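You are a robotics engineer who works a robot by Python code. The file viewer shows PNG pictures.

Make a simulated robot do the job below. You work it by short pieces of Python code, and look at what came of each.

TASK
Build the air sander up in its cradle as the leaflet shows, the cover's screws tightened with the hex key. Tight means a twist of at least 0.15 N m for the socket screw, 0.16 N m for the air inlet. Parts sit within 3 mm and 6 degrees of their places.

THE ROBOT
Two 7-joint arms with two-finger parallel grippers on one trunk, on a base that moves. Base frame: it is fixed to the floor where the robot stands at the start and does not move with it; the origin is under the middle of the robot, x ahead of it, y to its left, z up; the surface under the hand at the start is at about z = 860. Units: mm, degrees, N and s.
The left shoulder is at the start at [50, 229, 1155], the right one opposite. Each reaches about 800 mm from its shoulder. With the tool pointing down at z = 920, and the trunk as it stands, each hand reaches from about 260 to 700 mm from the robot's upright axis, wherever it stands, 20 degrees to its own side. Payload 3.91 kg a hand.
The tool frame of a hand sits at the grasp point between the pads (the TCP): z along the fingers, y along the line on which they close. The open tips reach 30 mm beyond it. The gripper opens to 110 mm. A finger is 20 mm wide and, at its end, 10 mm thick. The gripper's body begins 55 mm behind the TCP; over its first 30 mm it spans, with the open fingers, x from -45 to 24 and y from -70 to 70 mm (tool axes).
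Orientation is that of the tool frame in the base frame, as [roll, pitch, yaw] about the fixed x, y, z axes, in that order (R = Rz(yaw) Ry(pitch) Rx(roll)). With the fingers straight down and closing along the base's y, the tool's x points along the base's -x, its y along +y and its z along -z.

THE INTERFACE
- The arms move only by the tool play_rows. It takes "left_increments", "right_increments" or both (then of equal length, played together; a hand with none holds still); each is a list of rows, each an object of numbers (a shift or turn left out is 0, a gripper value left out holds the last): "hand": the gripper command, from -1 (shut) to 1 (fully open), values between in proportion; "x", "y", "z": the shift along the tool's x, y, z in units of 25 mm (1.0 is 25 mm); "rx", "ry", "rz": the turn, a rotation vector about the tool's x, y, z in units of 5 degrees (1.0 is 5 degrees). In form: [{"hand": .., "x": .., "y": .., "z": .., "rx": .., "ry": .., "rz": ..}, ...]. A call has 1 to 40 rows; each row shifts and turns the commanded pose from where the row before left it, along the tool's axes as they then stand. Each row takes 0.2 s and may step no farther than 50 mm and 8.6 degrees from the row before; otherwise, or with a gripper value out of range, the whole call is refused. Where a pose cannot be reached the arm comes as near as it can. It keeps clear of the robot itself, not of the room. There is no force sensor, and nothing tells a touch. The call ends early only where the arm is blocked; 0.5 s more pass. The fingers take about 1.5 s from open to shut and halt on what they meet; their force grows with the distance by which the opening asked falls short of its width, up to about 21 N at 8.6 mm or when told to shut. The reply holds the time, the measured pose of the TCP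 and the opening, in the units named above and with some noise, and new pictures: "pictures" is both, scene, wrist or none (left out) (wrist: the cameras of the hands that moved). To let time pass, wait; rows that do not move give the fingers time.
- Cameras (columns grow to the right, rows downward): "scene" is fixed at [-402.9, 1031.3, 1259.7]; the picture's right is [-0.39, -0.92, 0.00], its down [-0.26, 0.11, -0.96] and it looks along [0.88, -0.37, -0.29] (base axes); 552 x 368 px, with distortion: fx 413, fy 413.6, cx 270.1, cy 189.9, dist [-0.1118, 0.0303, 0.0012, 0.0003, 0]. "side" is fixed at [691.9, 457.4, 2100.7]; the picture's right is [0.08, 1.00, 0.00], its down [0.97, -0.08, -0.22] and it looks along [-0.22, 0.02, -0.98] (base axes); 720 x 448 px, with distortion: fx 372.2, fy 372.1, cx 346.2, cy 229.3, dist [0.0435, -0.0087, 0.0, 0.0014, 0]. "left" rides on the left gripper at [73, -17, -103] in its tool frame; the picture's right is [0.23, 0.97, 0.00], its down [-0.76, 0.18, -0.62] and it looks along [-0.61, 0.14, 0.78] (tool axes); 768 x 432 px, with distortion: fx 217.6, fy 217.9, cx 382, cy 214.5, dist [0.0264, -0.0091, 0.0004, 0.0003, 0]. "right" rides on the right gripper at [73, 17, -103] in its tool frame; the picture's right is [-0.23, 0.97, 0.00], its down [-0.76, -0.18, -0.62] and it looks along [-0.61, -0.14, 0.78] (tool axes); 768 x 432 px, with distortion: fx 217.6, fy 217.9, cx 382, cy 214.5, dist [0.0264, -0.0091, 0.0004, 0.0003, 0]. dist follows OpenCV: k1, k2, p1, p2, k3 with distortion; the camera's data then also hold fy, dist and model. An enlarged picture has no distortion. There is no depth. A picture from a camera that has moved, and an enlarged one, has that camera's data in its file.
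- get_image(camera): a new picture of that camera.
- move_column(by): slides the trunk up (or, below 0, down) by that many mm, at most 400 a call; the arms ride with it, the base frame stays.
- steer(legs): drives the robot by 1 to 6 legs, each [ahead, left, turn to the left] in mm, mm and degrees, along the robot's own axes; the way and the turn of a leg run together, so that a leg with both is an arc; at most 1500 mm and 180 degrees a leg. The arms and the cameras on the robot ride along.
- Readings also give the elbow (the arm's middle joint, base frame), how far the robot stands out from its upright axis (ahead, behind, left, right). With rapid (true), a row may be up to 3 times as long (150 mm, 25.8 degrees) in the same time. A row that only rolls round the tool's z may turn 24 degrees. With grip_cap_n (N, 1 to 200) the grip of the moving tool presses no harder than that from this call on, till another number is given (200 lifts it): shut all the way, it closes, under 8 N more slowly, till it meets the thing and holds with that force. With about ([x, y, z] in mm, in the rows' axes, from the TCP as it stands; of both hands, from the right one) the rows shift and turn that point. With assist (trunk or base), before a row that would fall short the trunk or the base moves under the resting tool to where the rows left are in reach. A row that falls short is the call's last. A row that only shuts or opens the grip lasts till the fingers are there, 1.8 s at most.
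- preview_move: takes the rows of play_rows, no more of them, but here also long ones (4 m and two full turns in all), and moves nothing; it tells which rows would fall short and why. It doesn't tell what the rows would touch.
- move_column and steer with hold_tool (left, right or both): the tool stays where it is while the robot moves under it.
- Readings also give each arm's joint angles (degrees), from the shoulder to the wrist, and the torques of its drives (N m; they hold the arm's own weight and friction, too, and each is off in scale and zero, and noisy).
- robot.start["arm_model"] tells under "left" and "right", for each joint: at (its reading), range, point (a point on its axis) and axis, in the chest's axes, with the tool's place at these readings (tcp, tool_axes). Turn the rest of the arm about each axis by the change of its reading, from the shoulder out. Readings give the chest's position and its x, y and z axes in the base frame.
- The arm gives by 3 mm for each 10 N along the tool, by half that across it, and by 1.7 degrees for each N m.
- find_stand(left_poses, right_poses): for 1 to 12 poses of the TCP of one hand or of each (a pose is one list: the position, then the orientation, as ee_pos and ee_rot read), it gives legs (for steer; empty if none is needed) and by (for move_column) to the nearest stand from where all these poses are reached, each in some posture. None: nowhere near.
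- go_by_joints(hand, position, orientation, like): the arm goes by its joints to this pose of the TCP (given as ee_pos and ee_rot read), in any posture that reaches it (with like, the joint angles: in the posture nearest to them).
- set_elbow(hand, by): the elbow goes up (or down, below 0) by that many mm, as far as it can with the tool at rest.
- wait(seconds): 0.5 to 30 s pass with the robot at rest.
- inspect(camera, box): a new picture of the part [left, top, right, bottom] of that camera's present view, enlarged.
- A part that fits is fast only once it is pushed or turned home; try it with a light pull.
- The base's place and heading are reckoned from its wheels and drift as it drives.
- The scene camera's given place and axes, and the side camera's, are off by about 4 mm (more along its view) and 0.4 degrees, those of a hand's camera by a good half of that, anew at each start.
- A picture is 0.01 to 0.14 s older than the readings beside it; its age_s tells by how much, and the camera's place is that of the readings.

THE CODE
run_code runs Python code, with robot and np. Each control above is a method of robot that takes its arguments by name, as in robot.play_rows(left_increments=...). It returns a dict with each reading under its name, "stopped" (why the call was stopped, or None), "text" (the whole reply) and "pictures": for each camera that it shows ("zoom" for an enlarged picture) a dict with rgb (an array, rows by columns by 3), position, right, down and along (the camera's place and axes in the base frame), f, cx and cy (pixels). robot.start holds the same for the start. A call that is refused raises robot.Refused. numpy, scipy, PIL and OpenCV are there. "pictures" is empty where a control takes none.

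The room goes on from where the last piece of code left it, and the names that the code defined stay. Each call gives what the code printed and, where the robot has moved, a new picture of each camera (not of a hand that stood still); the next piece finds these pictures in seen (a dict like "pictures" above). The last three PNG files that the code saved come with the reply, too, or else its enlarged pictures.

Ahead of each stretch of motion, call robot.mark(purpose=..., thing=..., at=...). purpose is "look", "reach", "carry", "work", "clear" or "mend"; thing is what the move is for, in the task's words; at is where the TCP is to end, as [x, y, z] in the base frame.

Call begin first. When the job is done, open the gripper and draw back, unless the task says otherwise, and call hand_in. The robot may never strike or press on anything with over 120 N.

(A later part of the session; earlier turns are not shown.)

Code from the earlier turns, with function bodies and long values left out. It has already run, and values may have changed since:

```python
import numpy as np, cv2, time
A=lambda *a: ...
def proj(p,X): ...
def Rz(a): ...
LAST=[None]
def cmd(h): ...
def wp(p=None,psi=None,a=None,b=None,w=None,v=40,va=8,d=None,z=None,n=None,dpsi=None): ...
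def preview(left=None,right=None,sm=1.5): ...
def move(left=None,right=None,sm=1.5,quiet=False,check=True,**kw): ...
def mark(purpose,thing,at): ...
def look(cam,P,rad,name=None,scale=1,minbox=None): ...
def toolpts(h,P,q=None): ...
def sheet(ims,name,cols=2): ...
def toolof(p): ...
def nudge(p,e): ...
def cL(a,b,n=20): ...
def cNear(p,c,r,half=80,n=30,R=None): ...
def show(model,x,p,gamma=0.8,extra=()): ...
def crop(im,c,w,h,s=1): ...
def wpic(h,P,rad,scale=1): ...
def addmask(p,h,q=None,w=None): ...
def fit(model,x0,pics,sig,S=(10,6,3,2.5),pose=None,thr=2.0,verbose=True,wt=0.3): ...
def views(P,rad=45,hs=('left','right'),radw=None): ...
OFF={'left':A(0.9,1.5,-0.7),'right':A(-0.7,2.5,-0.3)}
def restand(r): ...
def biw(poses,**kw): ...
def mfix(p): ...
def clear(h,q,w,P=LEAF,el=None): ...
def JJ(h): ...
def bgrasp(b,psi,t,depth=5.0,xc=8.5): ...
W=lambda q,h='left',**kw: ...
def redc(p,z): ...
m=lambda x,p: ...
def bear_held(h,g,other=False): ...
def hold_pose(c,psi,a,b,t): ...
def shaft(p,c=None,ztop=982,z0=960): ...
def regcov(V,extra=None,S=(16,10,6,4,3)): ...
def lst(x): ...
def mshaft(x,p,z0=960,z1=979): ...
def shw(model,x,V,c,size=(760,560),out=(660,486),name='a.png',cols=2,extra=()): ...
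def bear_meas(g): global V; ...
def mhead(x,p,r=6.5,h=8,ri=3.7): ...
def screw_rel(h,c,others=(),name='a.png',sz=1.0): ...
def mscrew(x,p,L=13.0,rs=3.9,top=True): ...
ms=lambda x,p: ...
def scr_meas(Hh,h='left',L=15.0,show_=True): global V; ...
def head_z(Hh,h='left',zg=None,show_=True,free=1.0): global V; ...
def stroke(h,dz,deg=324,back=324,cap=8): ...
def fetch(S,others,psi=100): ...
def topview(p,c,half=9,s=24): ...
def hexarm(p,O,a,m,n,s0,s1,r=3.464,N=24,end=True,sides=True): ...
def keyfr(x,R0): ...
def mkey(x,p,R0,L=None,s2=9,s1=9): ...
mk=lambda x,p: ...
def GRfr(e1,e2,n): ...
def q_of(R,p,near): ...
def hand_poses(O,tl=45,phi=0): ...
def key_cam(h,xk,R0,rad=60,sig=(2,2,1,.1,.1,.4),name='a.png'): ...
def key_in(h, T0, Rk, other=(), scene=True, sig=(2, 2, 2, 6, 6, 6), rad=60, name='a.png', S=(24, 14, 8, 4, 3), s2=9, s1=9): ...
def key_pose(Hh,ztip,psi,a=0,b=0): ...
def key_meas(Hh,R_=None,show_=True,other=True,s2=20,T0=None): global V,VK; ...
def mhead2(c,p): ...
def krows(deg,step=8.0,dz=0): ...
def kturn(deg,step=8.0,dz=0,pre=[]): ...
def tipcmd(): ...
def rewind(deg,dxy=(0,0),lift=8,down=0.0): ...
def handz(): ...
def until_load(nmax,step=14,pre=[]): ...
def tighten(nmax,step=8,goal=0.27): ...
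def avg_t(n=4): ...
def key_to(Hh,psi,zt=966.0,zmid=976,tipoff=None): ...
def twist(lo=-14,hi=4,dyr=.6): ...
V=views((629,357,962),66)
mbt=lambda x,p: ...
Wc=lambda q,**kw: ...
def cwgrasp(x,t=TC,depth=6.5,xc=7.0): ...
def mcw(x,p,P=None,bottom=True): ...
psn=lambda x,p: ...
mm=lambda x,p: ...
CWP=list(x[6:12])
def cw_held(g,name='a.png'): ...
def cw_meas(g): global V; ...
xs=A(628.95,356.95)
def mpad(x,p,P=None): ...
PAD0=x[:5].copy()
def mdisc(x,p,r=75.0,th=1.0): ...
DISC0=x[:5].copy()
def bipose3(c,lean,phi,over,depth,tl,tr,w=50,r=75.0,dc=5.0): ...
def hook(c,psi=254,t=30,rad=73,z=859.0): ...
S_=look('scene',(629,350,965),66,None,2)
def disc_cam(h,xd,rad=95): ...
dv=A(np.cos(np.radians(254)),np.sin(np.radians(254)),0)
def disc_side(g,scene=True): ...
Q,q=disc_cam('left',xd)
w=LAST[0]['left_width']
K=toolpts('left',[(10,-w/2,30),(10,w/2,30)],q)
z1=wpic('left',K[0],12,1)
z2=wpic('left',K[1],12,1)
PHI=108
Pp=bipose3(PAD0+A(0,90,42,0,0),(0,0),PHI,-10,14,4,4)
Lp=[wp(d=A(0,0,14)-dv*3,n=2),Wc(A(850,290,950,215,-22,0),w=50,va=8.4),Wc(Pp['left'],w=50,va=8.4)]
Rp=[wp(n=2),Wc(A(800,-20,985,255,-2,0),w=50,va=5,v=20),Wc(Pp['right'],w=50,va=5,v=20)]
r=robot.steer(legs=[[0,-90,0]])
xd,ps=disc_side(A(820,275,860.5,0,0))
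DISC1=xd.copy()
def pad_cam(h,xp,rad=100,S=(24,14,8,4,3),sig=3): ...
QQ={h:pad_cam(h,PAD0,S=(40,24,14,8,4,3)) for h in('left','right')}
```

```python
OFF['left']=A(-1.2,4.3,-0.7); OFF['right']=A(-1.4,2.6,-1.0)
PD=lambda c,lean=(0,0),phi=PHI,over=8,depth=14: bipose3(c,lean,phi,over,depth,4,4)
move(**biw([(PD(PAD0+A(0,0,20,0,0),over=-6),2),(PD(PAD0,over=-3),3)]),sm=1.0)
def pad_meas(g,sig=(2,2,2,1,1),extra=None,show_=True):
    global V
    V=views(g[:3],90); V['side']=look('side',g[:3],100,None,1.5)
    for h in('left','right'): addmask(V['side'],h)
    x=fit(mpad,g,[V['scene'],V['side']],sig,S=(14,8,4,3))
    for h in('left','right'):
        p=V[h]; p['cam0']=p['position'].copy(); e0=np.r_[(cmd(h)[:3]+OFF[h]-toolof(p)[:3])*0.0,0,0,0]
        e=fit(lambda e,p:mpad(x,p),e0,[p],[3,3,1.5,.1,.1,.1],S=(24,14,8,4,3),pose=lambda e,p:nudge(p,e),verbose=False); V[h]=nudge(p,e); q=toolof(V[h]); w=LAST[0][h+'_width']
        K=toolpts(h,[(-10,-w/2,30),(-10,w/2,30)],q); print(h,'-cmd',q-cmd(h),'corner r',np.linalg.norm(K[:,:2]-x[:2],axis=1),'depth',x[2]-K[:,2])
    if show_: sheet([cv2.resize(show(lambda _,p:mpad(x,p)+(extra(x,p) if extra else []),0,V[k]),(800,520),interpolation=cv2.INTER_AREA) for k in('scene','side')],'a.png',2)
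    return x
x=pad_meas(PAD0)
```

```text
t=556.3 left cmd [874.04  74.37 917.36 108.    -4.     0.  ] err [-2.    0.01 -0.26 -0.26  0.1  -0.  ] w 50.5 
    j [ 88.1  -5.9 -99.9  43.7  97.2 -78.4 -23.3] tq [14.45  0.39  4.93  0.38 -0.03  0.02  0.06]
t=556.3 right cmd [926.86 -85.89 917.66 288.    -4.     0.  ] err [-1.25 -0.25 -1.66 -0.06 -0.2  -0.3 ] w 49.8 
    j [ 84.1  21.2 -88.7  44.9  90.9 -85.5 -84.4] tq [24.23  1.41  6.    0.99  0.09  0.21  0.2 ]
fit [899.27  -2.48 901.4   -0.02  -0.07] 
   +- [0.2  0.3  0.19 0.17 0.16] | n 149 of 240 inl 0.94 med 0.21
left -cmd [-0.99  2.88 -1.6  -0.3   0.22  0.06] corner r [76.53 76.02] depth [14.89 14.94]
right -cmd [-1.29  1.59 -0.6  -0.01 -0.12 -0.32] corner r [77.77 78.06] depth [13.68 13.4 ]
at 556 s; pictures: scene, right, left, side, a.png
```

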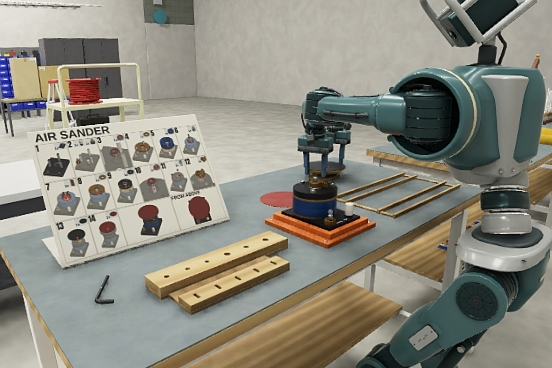

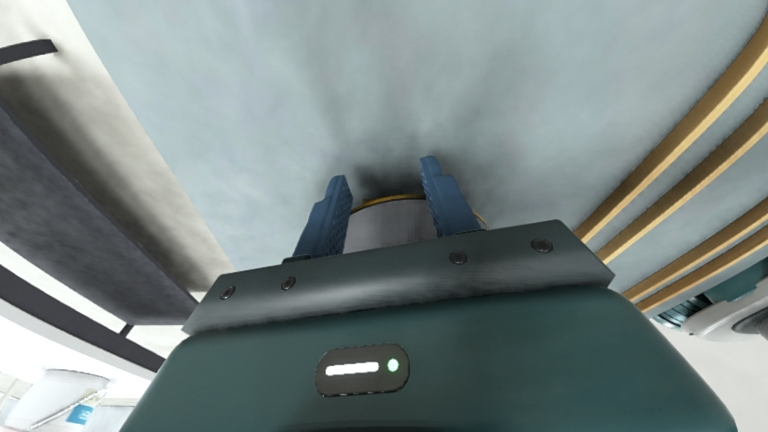

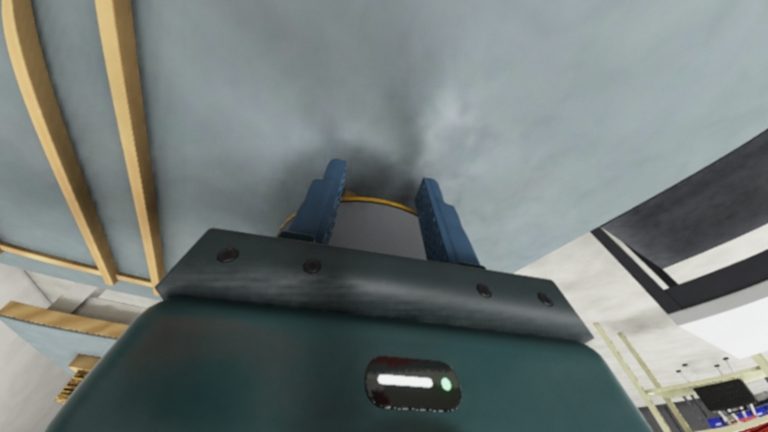

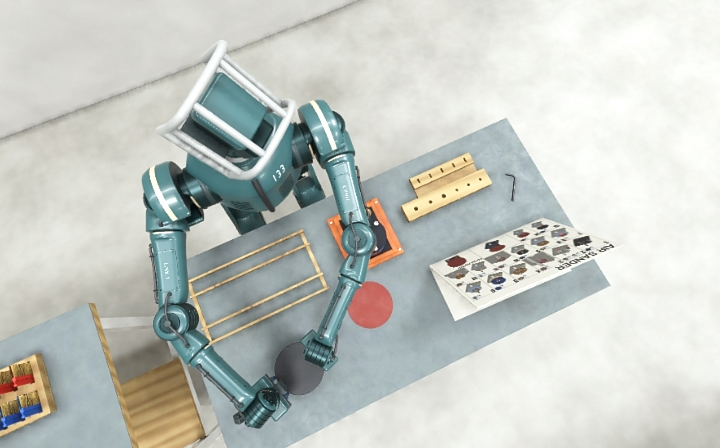

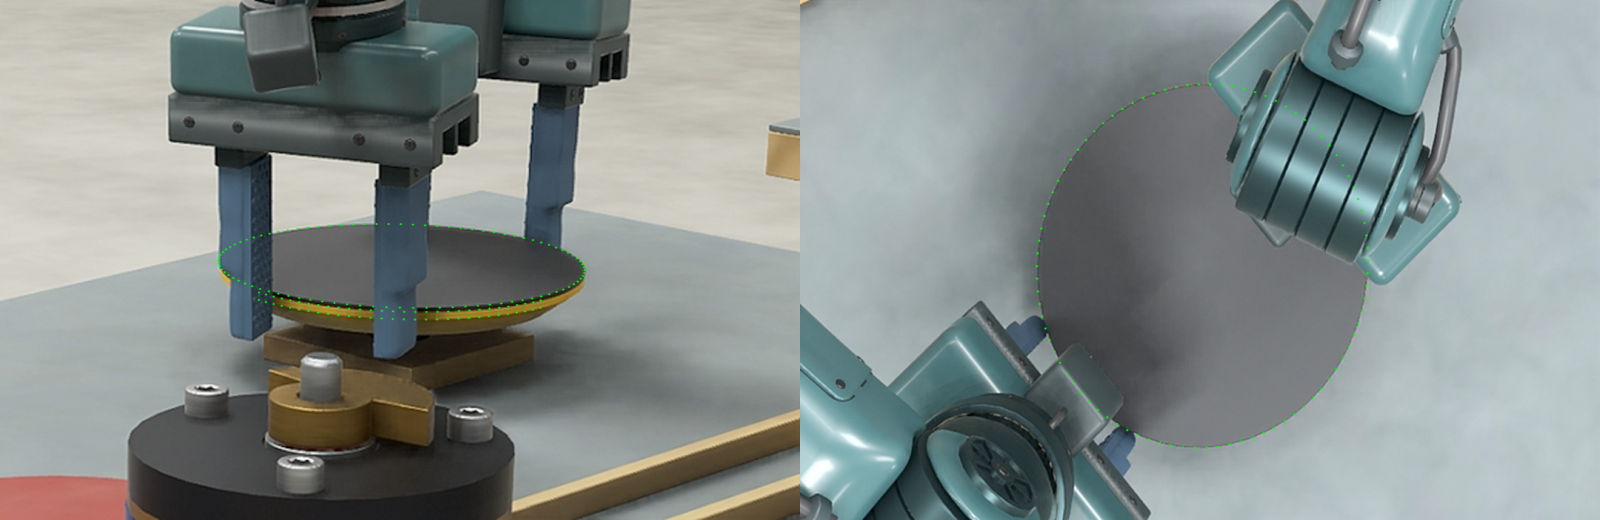

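```python
OFF['left']=A(-1.0,3.3,-1.2); OFF['right']=A(-1.3,1.9,-0.7); PAD0=x.copy(); PAD0[3:]=0
mark('carry','pad',(629,440,1030))
OV=8.5
move(**biw([(PD(PAD0,over=0),1),(PD(PAD0,over=OV),3),(PD(PAD0,over=OV),1),(PD(PAD0+A(0,0,6,0,0),over=OV),3),(PD(PAD0+A(0,0,34,0,0),over=OV),5)]),sm=1.0)
x=pad_meas(PAD0+A(0,0,33,0,0),sig=(2,2,3,2,2))
```

```text
t=559.5 left cmd [877.51  64.27 951.82 108.    -4.     0.  ] err [-1.45  6.78 -0.92 -0.16  1.2   0.  ] w 51.3 
    j [ 90.7  -7.7 -97.6  40.7  97.5 -83.  -24.4] tq [16.61 -4.61  7.96  1.11  0.95  2.88  0.38]
t=559.5 right cmd [923.33 -74.42 951.32 288.    -4.     0.  ] err [ 1.98 -9.91 -2.32 -0.56  1.   -0.2 ] w 50.0 
    j [ 86.9  22.  -87.5  47.7  89.9 -88.7 -81.7] tq [23.16 -7.77  9.22  6.47  3.61  0.1   0.28]
fit [899.82  -2.98 934.19  -0.16  -0.2 ] 
   +- [0.22 0.4  0.21 0.18 0.16] | n 137 of 240 inl 0.91 med 0.32
left -cmd [-1.56 10.12 -2.62 -0.43  1.26  0.11] corner r [73.94 74.31] depth [14.42 14.52]
right -cmd [ 2.4  -7.83 -2.63 -0.44  1.11 -0.23] corner r [76.33 75.9 ] depth [15.05 14.85]
at 560 s; pictures: scene, right, left, side, a.png
```

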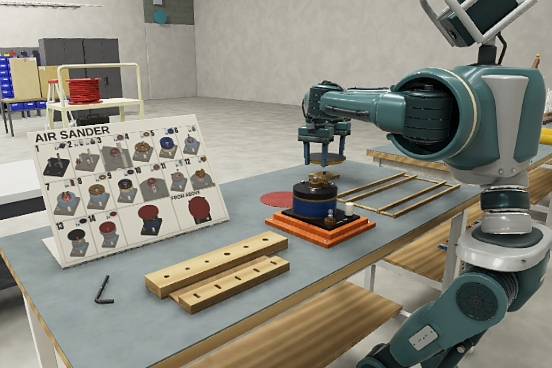

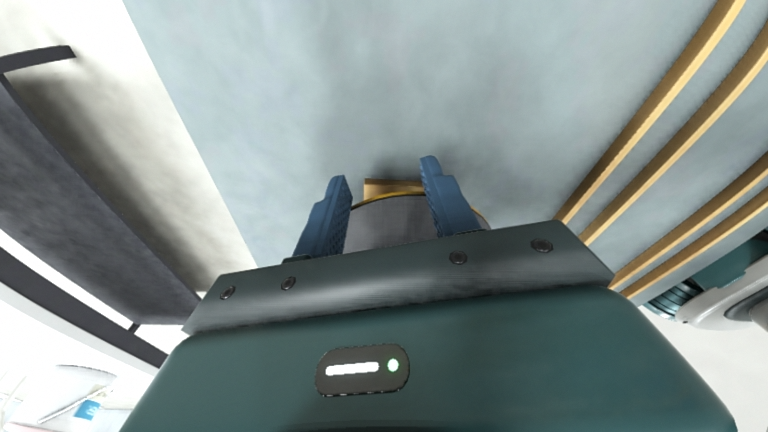

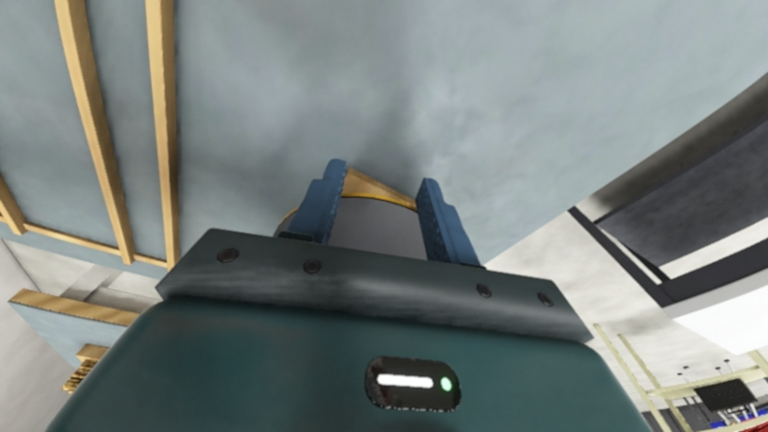

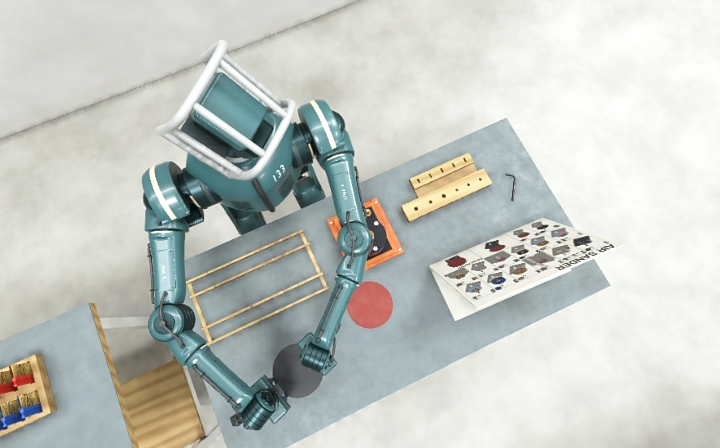

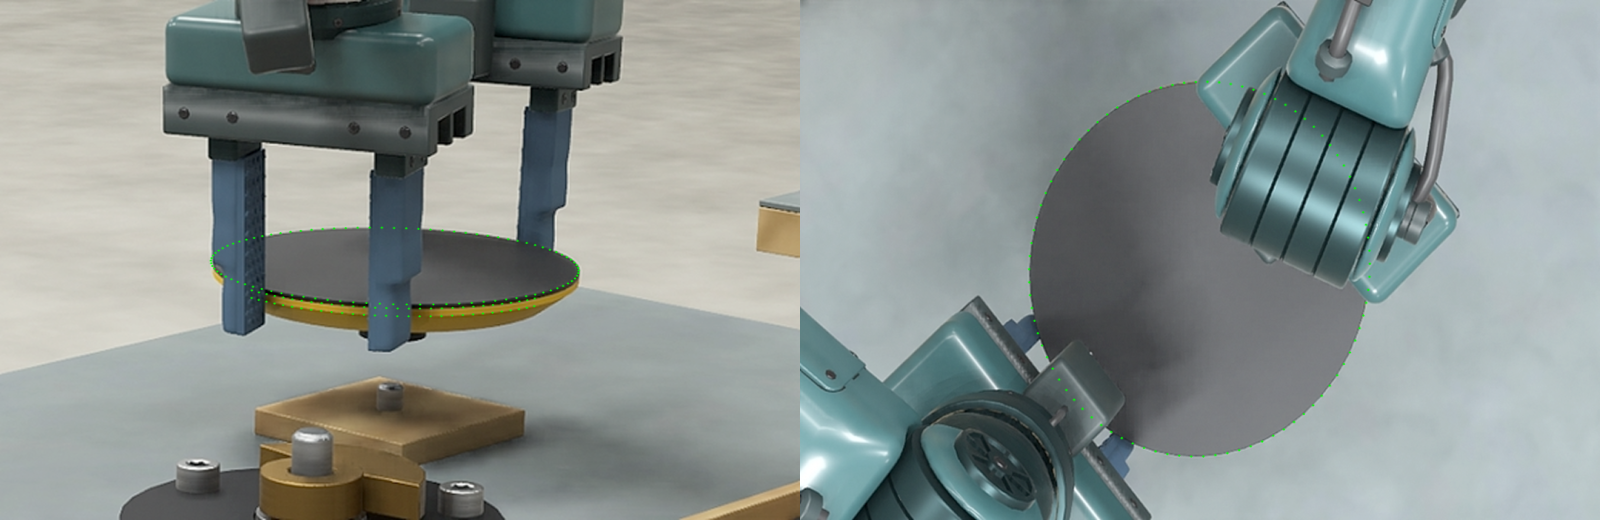

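```python
PH2=95
path=[(PD((840,85,990),phi=104,over=OV),10),(PD((735,220,1016),phi=100,over=OV),14),(PD((650,330,1019),phi=96,over=OV),11),(PD((628.4,357.2,1018),phi=PH2,over=OV),4)]
mark('carry','pad',path[-1][0]['left'][:3])
move(**biw(path),sm=1.5)
x=pad_meas(A(628.9,356.9,1016.8,0,0),sig=(3,3,3,2,2),extra=lambda x,p:mshaft(xs,p,970,979))
pg1=look('side',(899,-2,880),25,None,2); pg2=look('scene',(899,-2,880),25,None,2)
sheet([crop(p['rgb'],proj(p,(899.2,-2.4,876)),400,300,2) for p in (pg1,pg2)],'b.png',2)
```

```text
t=568.4 left cmd [ 622.98  427.27 1034.43   95.     -4.     -0.  ] err [-0.84  6.93  0.87  0.64  1.2   0.1 ] w 51.7 
    j [107.1  82.3 -93.7 130.8 102.1 -96.3 -35.1] tq [ 5.61 -7.29  6.75  3.27  2.89  3.6   0.08]
t=568.4 right cmd [ 636.12  281.93 1033.93  275.     -4.     -0.  ] err [ 1.45 -9.09 -1.93  0.24  1.4  -0.1 ] w 50.5 
    j [ 97.7  -9.9 -85.7  86.1  97.4 -90.8   1.3] tq [17.66 -5.49 14.47 -1.91 -0.19  6.71  0.4 ]
fit [ 629.55  356.34 1017.94   -0.03   -0.73] 
   +- [0.23 0.42 0.17 0.15 0.16] | n 124 of 240 inl 0.89 med 0.36
left -cmd [-1.75  7.44  0.31  0.58  1.31  0.12] corner r [72.46 71.94] depth [12.64 12.76]
right -cmd [ 1.31 -6.4  -2.5   0.49  1.36 -0.1 ] corner r [74.27 74.23] depth [16.07 15.98]
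at 568 s; pictures: scene, right, left, side, a.png, b.png
```

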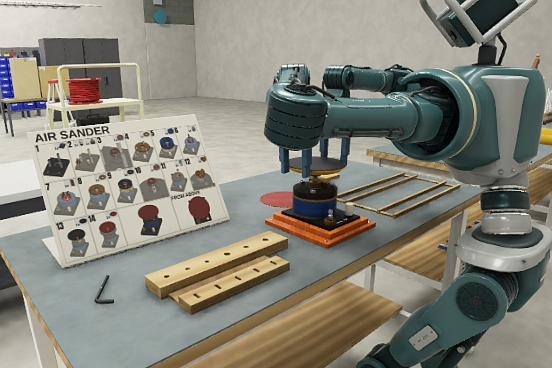

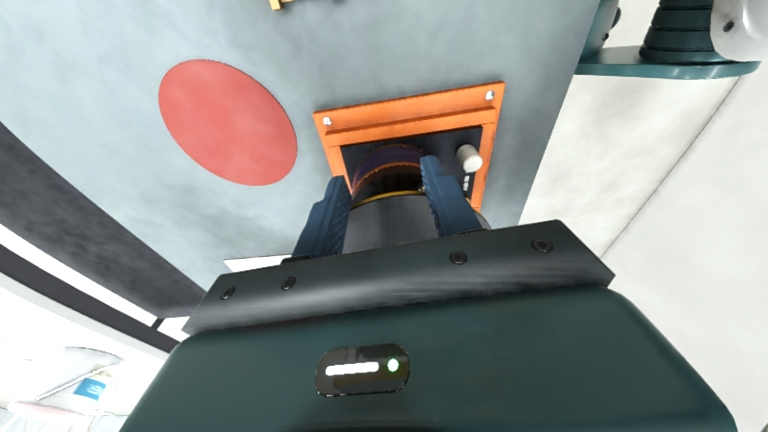

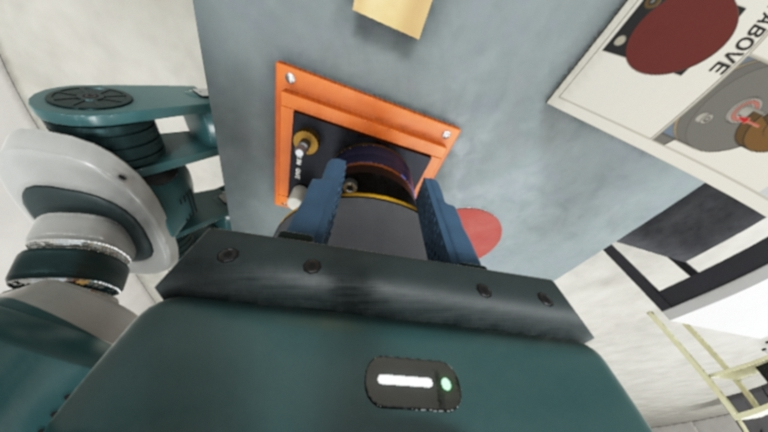

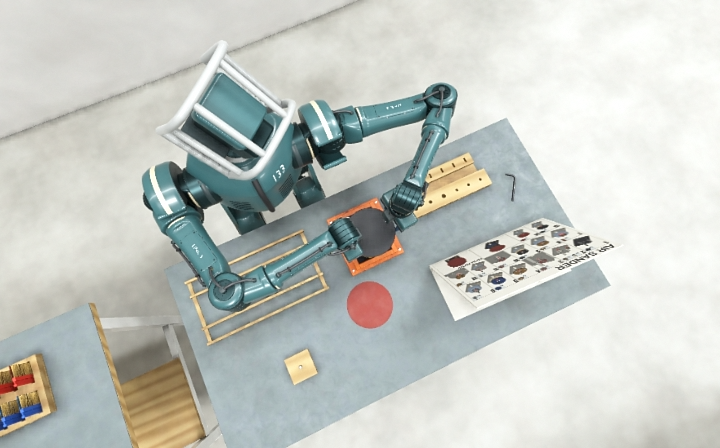

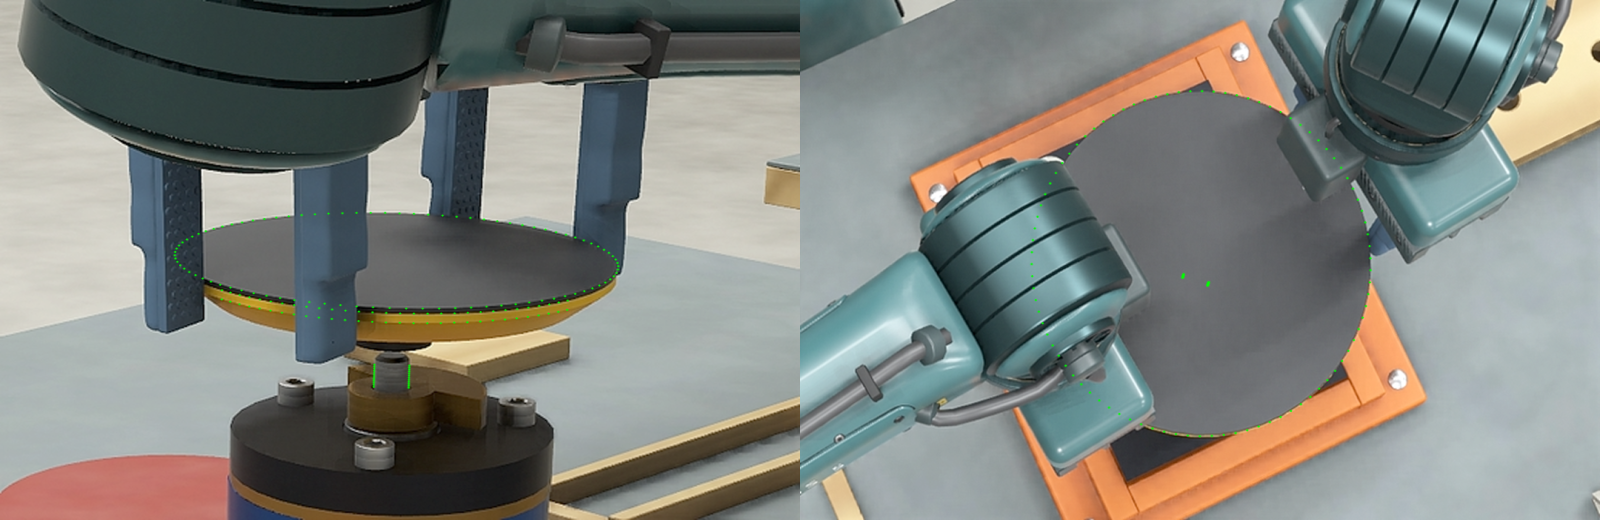

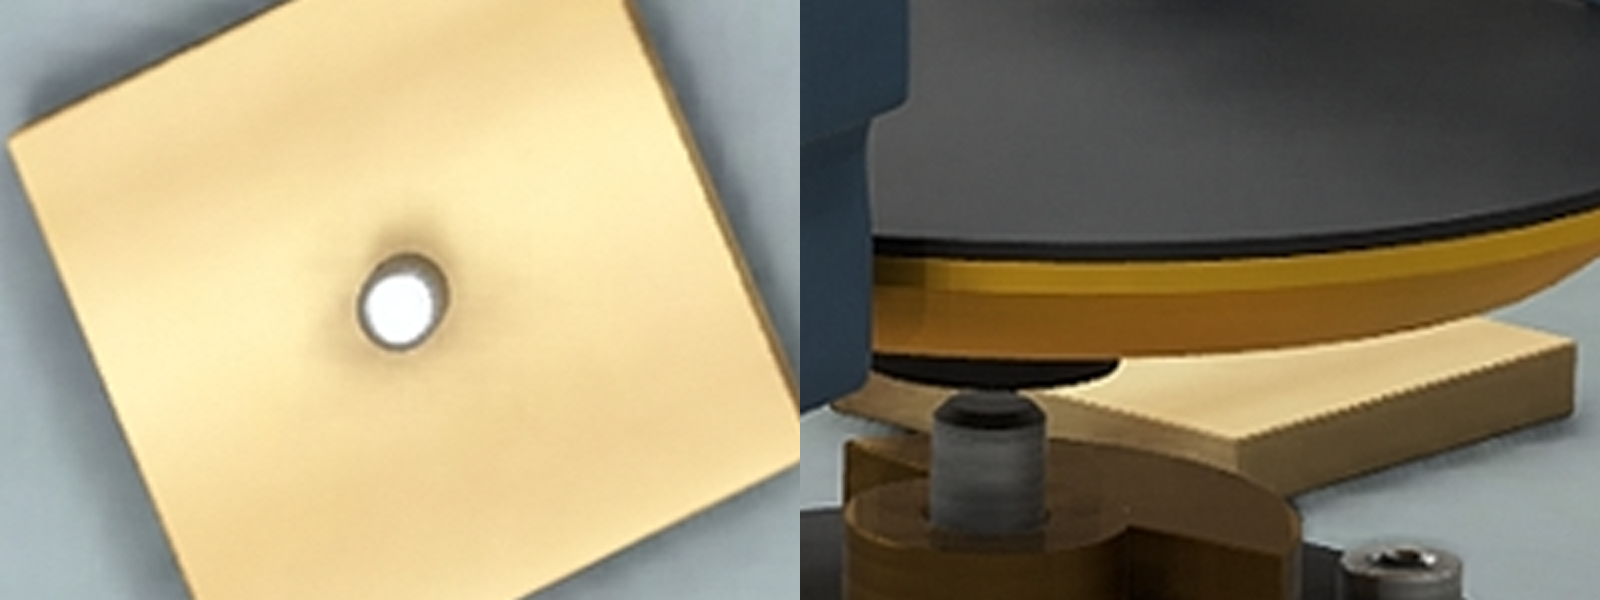

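```python
CC=(627.75,357.7); LN=(0,0.6)
move(**biw([(PD((*CC,1015.5),LN,PH2,OV),2),(PD((*CC,1006.5),LN,PH2,OV),4)]),sm=1.0)
x=pad_meas(A(628.9,356.9,1006.3,0,0),sig=(3,3,3,2,2),extra=lambda x,p:mshaft(xs,p,970,975))
```

```text
t=570.1 left cmd [ 622.33  427.92 1022.16   95.     -4.6     0.05] err [-1.67  6.27  0.44  0.43  1.4  -0.05] w 51.7 
    j [105.5  83.2 -94.5 131.2 100.6 -94.4 -35.9] tq [ 5.4  -6.82  6.72  3.78  2.68  3.3   0.01]
t=570.1 right cmd [ 635.47  282.59 1023.2   275.     -3.4    -0.05] err [ 0.63 -8.81 -1.8   0.34  1.7   0.05] w 50.6 
    j [ 96.9 -10.6 -86.8  85.7  96.7 -90.6   1.4] tq [15.49 -5.6  13.34 -0.63 -0.31  6.87  0.29]
fit [ 628.99  357.04 1007.29   -0.09   -0.16] 
   +- [0.25 0.42 0.17 0.15 0.15] | n 124 of 240 inl 0.89 med 0.38
left -cmd [-1.34  8.12  1.72  0.44  1.41  0.08] corner r [72.72 72.33] depth [12.75 12.87]
right -cmd [ 1.35 -6.52 -0.89  0.39  1.69 -0.12] corner r [74.88 74.82] depth [14.75 14.6 ]
at 570 s; pictures: scene, right, left, side, a.png
```

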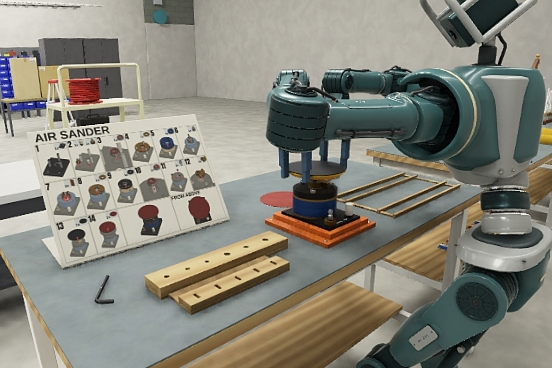

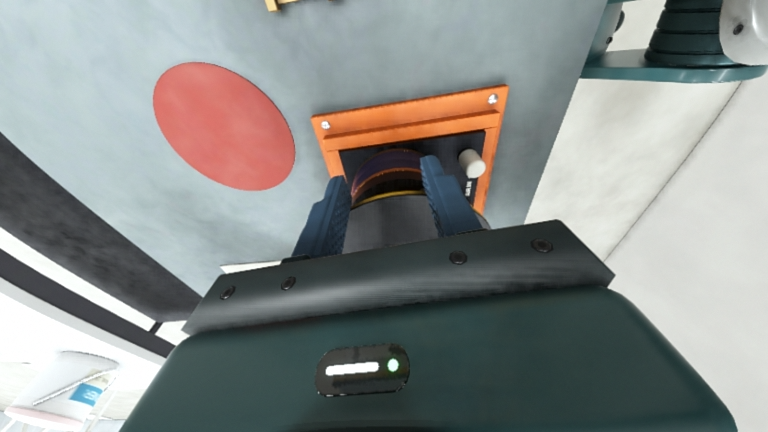

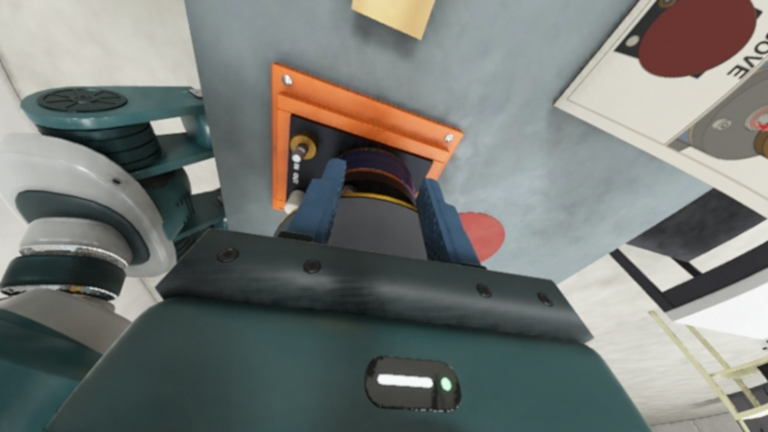

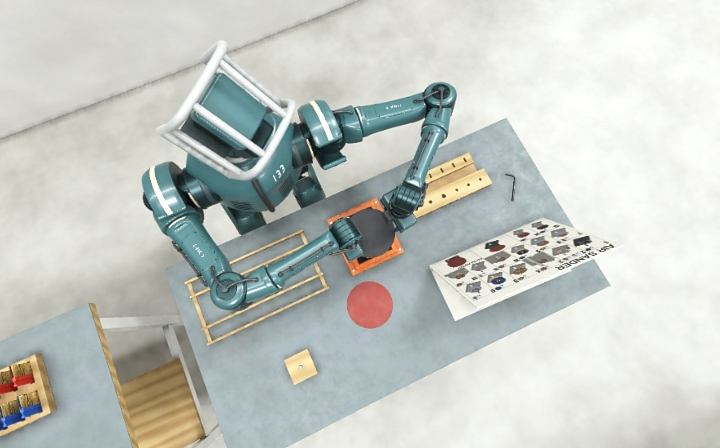

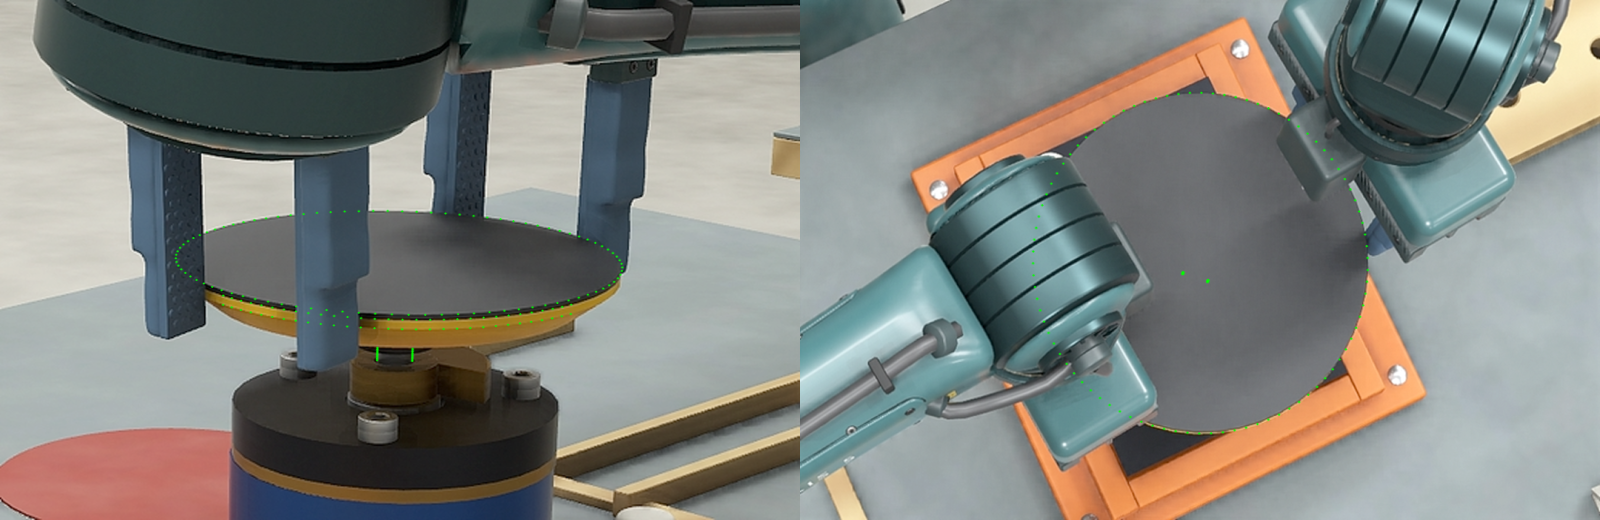

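```python
move(**biw([(PD((*CC,997.0),LN,PH2,OV),5)]),sm=1.0)
x=pad_meas(A(628.9,356.9,999.8,0,0),sig=(3,3,3,2,2),show_=False)
z=look('scene',(629,357,972),25,None,2); sheet([crop(z['rgb'],proj(z,(629,357,972)),700,400,1.6)],'a.png',1)
```

```text
t=571.5 left cmd [ 622.33  427.92 1012.66   95.     -4.6     0.05] err [-1.89  6.24  4.74  0.53  1.2  -0.05] w 51.7 
    j [104.5  83.5 -94.9 131.4  99.5 -93.2 -36.2] tq [ 3.5  -6.09  4.9   4.22  2.58  2.92 -0.02]
t=571.5 right cmd [ 635.47  282.59 1013.7   275.     -3.4    -0.05] err [ 2.   -7.91  1.4   0.24  1.3  -0.15] w 50.6 
    j [ 96.1 -10.5 -87.3  85.9  96.1 -89.9   1.3] tq [12.33 -4.95  9.73 -0.34 -0.39  6.3   0.37]
fit [ 629.02  356.94 1001.11    0.01    0.02] 
   +- [0.25 0.43 0.17 0.15 0.16] | n 120 of 240 inl 0.88 med 0.34
left -cmd [-2.    6.62  3.21  0.51  1.22 -0.03] corner r [71.64 70.76] depth [14.59 14.61]
right -cmd [ 1.6  -6.98  2.93  0.45  1.28 -0.15] corner r [75.08 74.96] depth [14.19 14.01]
at 572 s; pictures: scene, right, left, side, a.png
```

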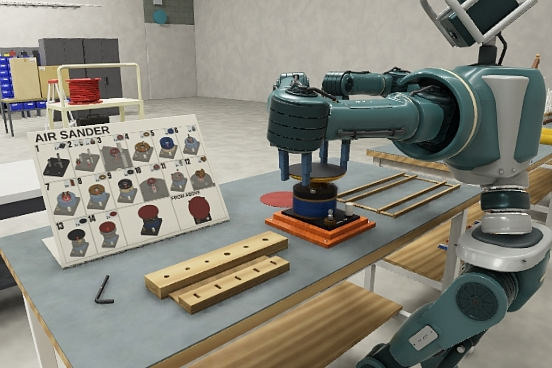

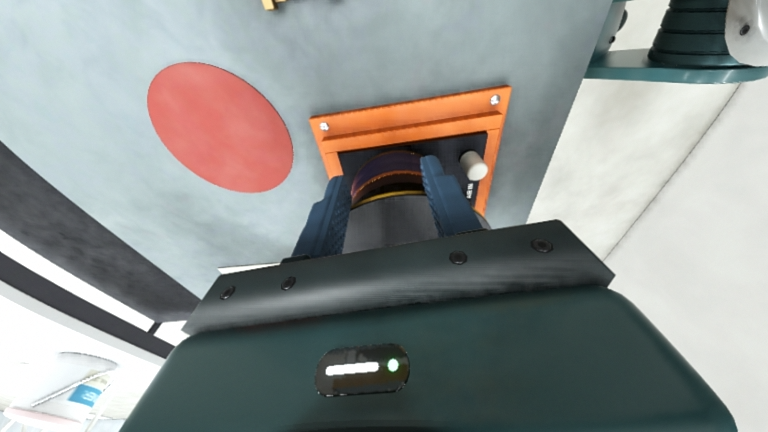

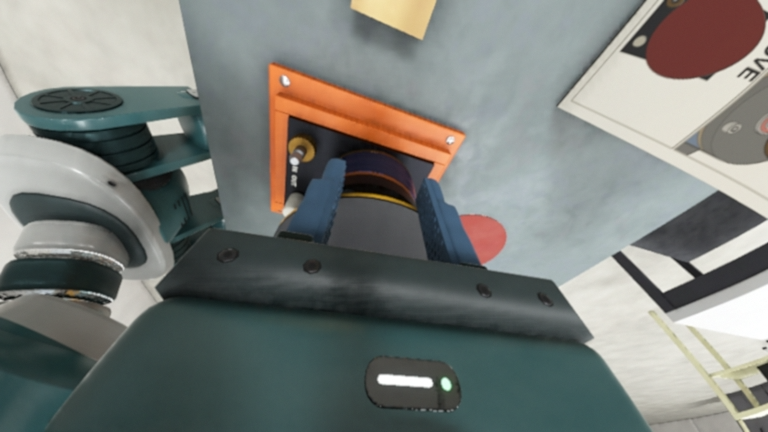

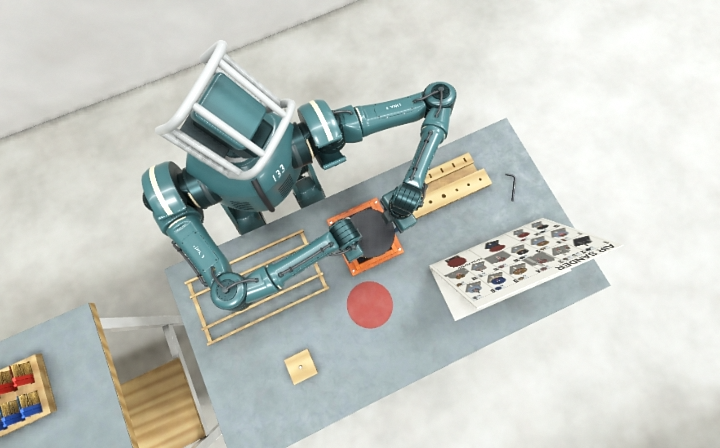

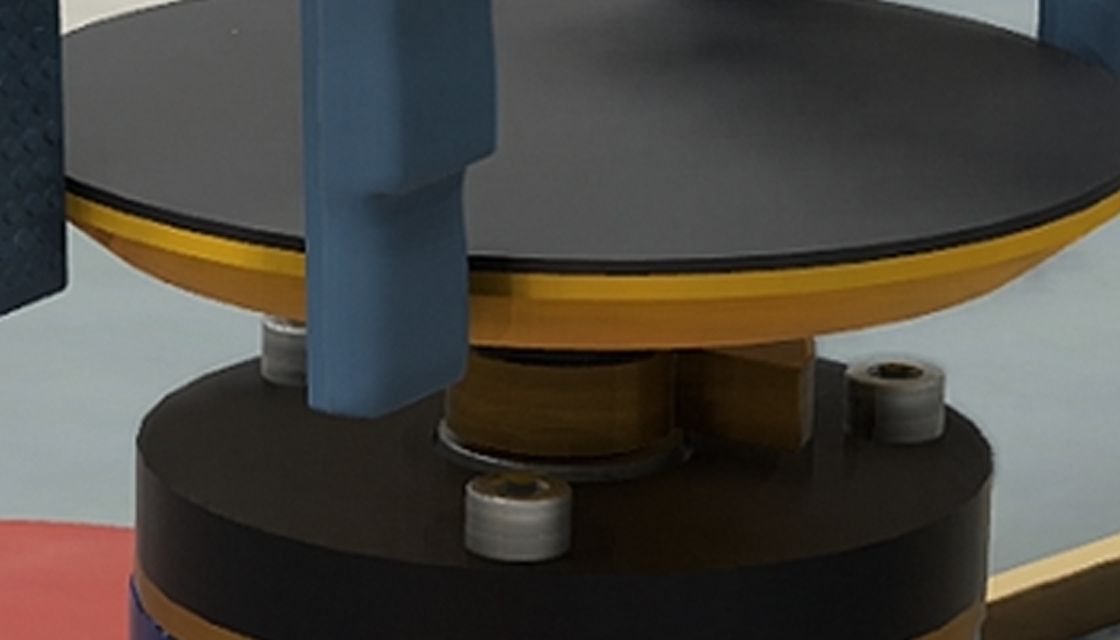

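```python
ch_=A(629.57,356.73)
mh=lambda x,p:[cNear(p,A(ch_[0],ch_[1],x[0]),x[1],75,n=40)]
xh=fit(mh,[987,14],[pg2],[3,2],S=(10,6,4,3)); print('pad height',1017.94-xh[0])
def mcw_low(x,p):
    rh,ri,Rf,ha,th,hb=CWP; c=A(x[:3]); R=Rz(x[3]); dv=lambda a:R@A(np.cos(np.radians(a)),np.sin(np.radians(a)),0); dn=A(0,0,-11.6)
    a,b=c+dv(-hb)*rh,c+dv(-ha)*Rf
    return [cL(a+(b-a)*.25+dn,b-(b-a)*.08+dn,14),cL(a+(b-a)*.3,b-(b-a)*.08,14),cL(b+A(0,0,-1),b+A(0,0,-10.5),10),cNear(p,c+dn,rh,50,n=20),cNear(p,c,rh,50,n=20)]
x1=fit(mcw_low,A(628.87,357,969.5,270),[S_],[.2,.2,1,6],S=(6,4,3))
x2=fit(mcw_low,A(628.87,357,969.5,270),[z],[.2,.2,1,6],S=(6,4,3))
sheet([crop(show(mh,xh,pg2),proj(pg2,(629,357,980)),380,240,2),crop(show(mcw_low,x2,z,0.5,[cNear(z,A(629,356.95,1001.11-(1017.94-xh[0])),xh[1],75,n=20)]),proj(z,(629,350,968)),380,240,2)],'a.png',2)
```

```text
fit [987.24  13.87] 
   +- [0.34 0.84] | n 38 of 40 inl 1.00 med 0.12
pad height 30.70272749337596
fit [628.85 356.99 969.62 271.82] 
   +- [0.19 0.19 0.16 1.44] | n 75 of 78 inl 0.63 med 0.78
fit [628.88 357.   969.85 269.66] 
   +- [0.19 0.19 0.18 1.43] | n 75 of 78 inl 0.53 med 0.88
Traceback (most recent call last):
  File "code193", line 10, in <module>
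    sheet([crop(show(mh,xh,pg2),proj(pg2,(629,357,980)),380,240,2),crop(show(mcw_low,x2,z,0.5,[cNear(z,A(629,356.95,1001.11-(1017.94-xh[0])),xh[1],75,n=20)]),proj(z,(629,350,968)),380,240,2)],'a.png',2)
                                                                        ~~~~^^^^^^^^^^^^^^^^^^^^^^^^^^^^^^^^^^^^^^^^^^^^^^^^^^^^^^^^^^^^^^^^^^^^^^^^^^^^^^^^^
TypeError: type numpy.ndarray doesn't define __round__ method
at 572 s; pictures: none, as the robot has not moved
```

```python
mark('work','pad',cmd('left')[:3])
move(**biw([(PD((*CC,995.0),LN,PH2,OV),2)]),sm=0.5)
x=pad_meas(A(628.9,356.9,1001,0,0),sig=(3,3,3,2,2),show_=False)
move(**biw([(PD((*CC,1003.6),LN,PH2,OV),4)]),sm=0.7)
x=pad_meas(A(628.9,356.9,1002,0,0),sig=(3,3,3,2,2),show_=False)
z=look('scene',(629,357,972),25,None,2); sheet([crop(z['rgb'],proj(z,(629,357,972)),700,400,1.6)],'a.png',1)
```

```text
t=572.2 left cmd [ 622.33  427.92 1010.66   95.     -4.6     0.05] err [-1.89  6.24  6.64  0.63  1.1  -0.15] w 51.7 
    j [104.4  83.6 -94.9 131.4  99.4 -93.1 -36.2] tq [ 2.06 -6.31  3.5   4.76  2.44  3.19  0.  ]
t=572.2 right cmd [ 635.47  282.59 1011.7   275.     -3.4    -0.05] err [ 1.91 -7.88  3.3   0.34  1.2  -0.15] w 50.8 
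    j [ 96.1 -10.5 -87.3  85.9  96.  -89.9   1.4] tq [11.65 -6.81  9.6   0.01 -0.08  6.58  0.33]
fit [ 629.07  356.94 1001.07    0.03    0.01] 
   +- [0.25 0.43 0.17 0.15 0.15] | n 119 of 240 inl 0.88 med 0.33
left -cmd [-1.54  7.69  6.42  0.51  1.2  -0.23] corner r [72.34 71.92] depth [13.42 13.26]
right -cmd [ 1.54 -7.03  4.81  0.4   1.2  -0.08] corner r [75.11 75.  ] depth [14.21 14.09]
t=573.7 left cmd [ 622.33  427.92 1019.26   95.     -4.6     0.05] err [-1.05  7.43  0.44  0.53  1.5  -0.15] w 51.9 
    j [104.7  83.4 -94.3 131.4  99.9 -94.  -35.8] tq [ 5.87 -7.83  6.71  3.94  2.89  3.36  0.01]
t=573.7 right cmd [ 635.47  282.59 1020.3   275.     -3.4    -0.05] err [ 0.87 -7.83 -2.    0.34  1.6  -0.25] w 50.8 
    j [ 96.4 -10.7 -87.   85.7  96.3 -90.4   1.4] tq [17.13 -4.38 13.55 -0.87 -0.35  6.29  0.23]
fit [ 628.82  357.53 1003.85    0.23   -0.39] 
   +- [0.24 0.43 0.17 0.15 0.16] | n 125 of 240 inl 0.88 med 0.35
left -cmd [-1.76  8.34  1.14  0.58  1.47 -0.22] corner r [72.53 72.2 ] depth [12.93 12.78]
right -cmd [ 1.1  -5.72 -2.3   0.38  1.62 -0.16] corner r [74.57 74.54] depth [15.61 15.43]
at 574 s; pictures: scene, left, side, a.png
```

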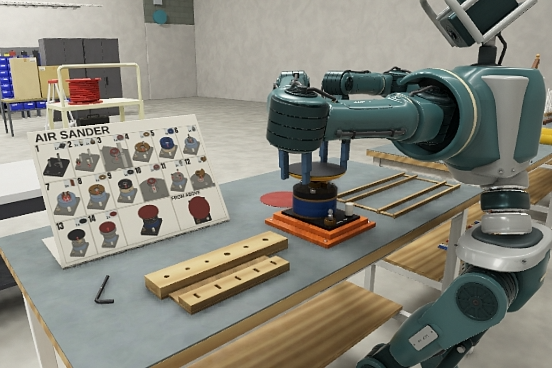

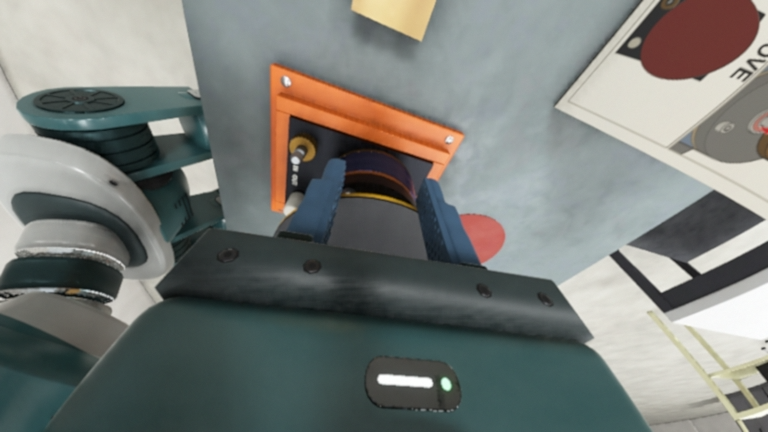

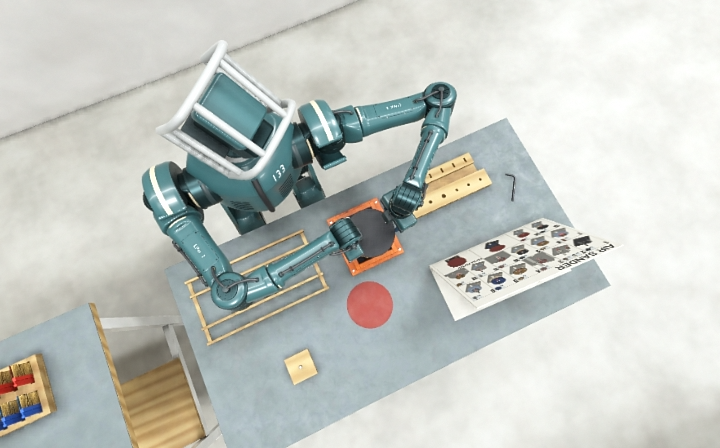

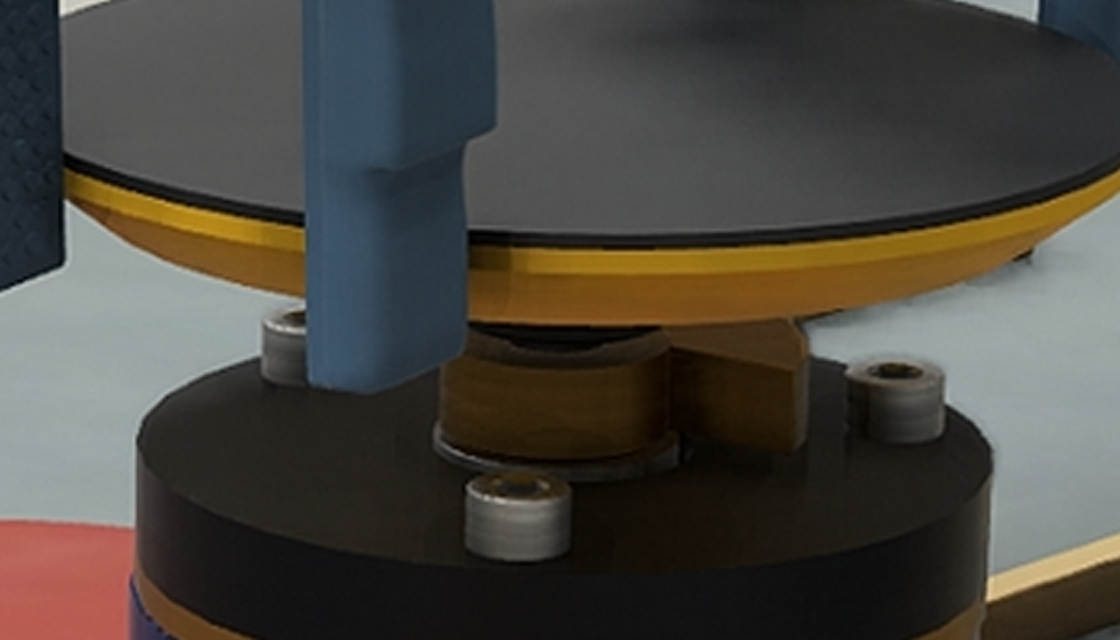

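```python
move(**biw([(PD((627.8,357.4,1000.2),(0,0.6),PH2,OV),2)]),sm=0.5,quiet=True)
mark('clear','pad',PD((628,357.4,1030),LN,PH2,-8)['left'][:3])
move(**biw([(PD((627.8,357.4,1000.6),LN,PH2,2),2),(PD((628,357.2,1001.5),LN,PH2,-6),2),(PD((628,357.2,1026),(0,0),PH2,-9),3)]),sm=0.8,quiet=True)
PHD=97; WD=40
DD=lambda c,lean=(0,0),phi=PHD,over=4.0,depth=1.5: bipose3(c,lean,phi,over,depth,-2,-2,w=WD)
mark('reach','sanding disc',DD(DISC1,over=-3.5)['left'][:3])
move(**biw([(DD((730,315,1012),over=-10),3),(DD((808,280,930),over=-6),3),(DD(DISC1+A(0,0,7,0,0),over=-3.5),4)],w=WD),sm=1.5)
def disc_meas(g,sig=(2,2,.2,.1,.1),show_=True,extra=None):
    global V
    V=views(g[:3],90); V['side']=look('side',g[:3],100,None,1.5)
    for h in('left','right'): addmask(V['side'],h)
    x=fit(mdisc,g,[V['scene'],V['side']],sig,S=(14,8,4,3))
    for h in('left','right'):
        p=V[h]; p['cam0']=p['position'].copy()
        e=fit(lambda e,p:mdisc(x,p),np.zeros(6),[p],[3,3,1.0,.1,.1,.1],S=(24,14,8,4,3),pose=lambda e,p:nudge(p,e),verbose=False); V[h]=nudge(p,e); q=toolof(V[h]); w=LAST[0][h+'_width']
        K=toolpts(h,[(-10,-w/2,30),(-10,w/2,30)],q); print(h,'-cmd',q-cmd(h),'corner r',np.linalg.norm(K[:,:2]-x[:2],axis=1),'depth',x[2]-K[:,2])
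    if show_: sheet([cv2.resize(show(lambda _,p:mdisc(x,p)+(extra(x,p) if extra else []),0,V[k]),(800,500),interpolation=cv2.INTER_AREA) for k in V],'a.png',2)
    return x
x=disc_meas(DISC1)
ps=[look('scene',(629,357,995),90,None,1.5),look('side',(629,357,1000),100,None,1.5)]
PAD1=fit(mpad,A(628.9,357,1001.1,0,0),ps,[2,2,2,2,2],S=(10,6,4,3))
```

```text
t=579.3 left cmd [810.54 355.36 897.45  97.     2.    -0.  ] err [-0.57  0.8   1.05  0.14 -0.1   0.1 ] w 40.1 
    j [ 88.   43.3 -99.6  89.3  87.6 -80.7 -36.7] tq [11.98  1.21  6.61  1.16 -0.15 -0.02  0.06]
t=579.3 right cmd [831.51 188.46 896.95 277.     2.     0.  ] err [-0.63 -0.37 -0.05  0.24 -0.1  -0.1 ] w 40.9 
    j [ 84.1  -7.2 -95.1  51.   87.1 -84.5 -38.4] tq [22.03  0.48  6.32  0.72 -0.02  0.15  0.24]
fit [820.03 274.55 860.36   0.03  -0.02] 
   +- [0.18 0.29 0.14 0.09 0.09] | n 106 of 240 inl 0.97 med 0.26
left -cmd [-1.65  3.66  0.17 -0.07 -0.06  0.15] corner r [79.06 78.58] depth [-6.99 -6.88]
right -cmd [-2.07  2.48  0.08  0.34 -0.05 -0.11] corner r [77.52 78.27] depth [-6.3  -6.38]
fit [ 628.76  358.09 1000.94    0.05   -0.02] 
   +- [0.21 0.2  0.13 0.14 0.13] | n 240 of 240 inl 0.85 med 0.38
at 579 s; pictures: scene, right, left, side, a.png
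```

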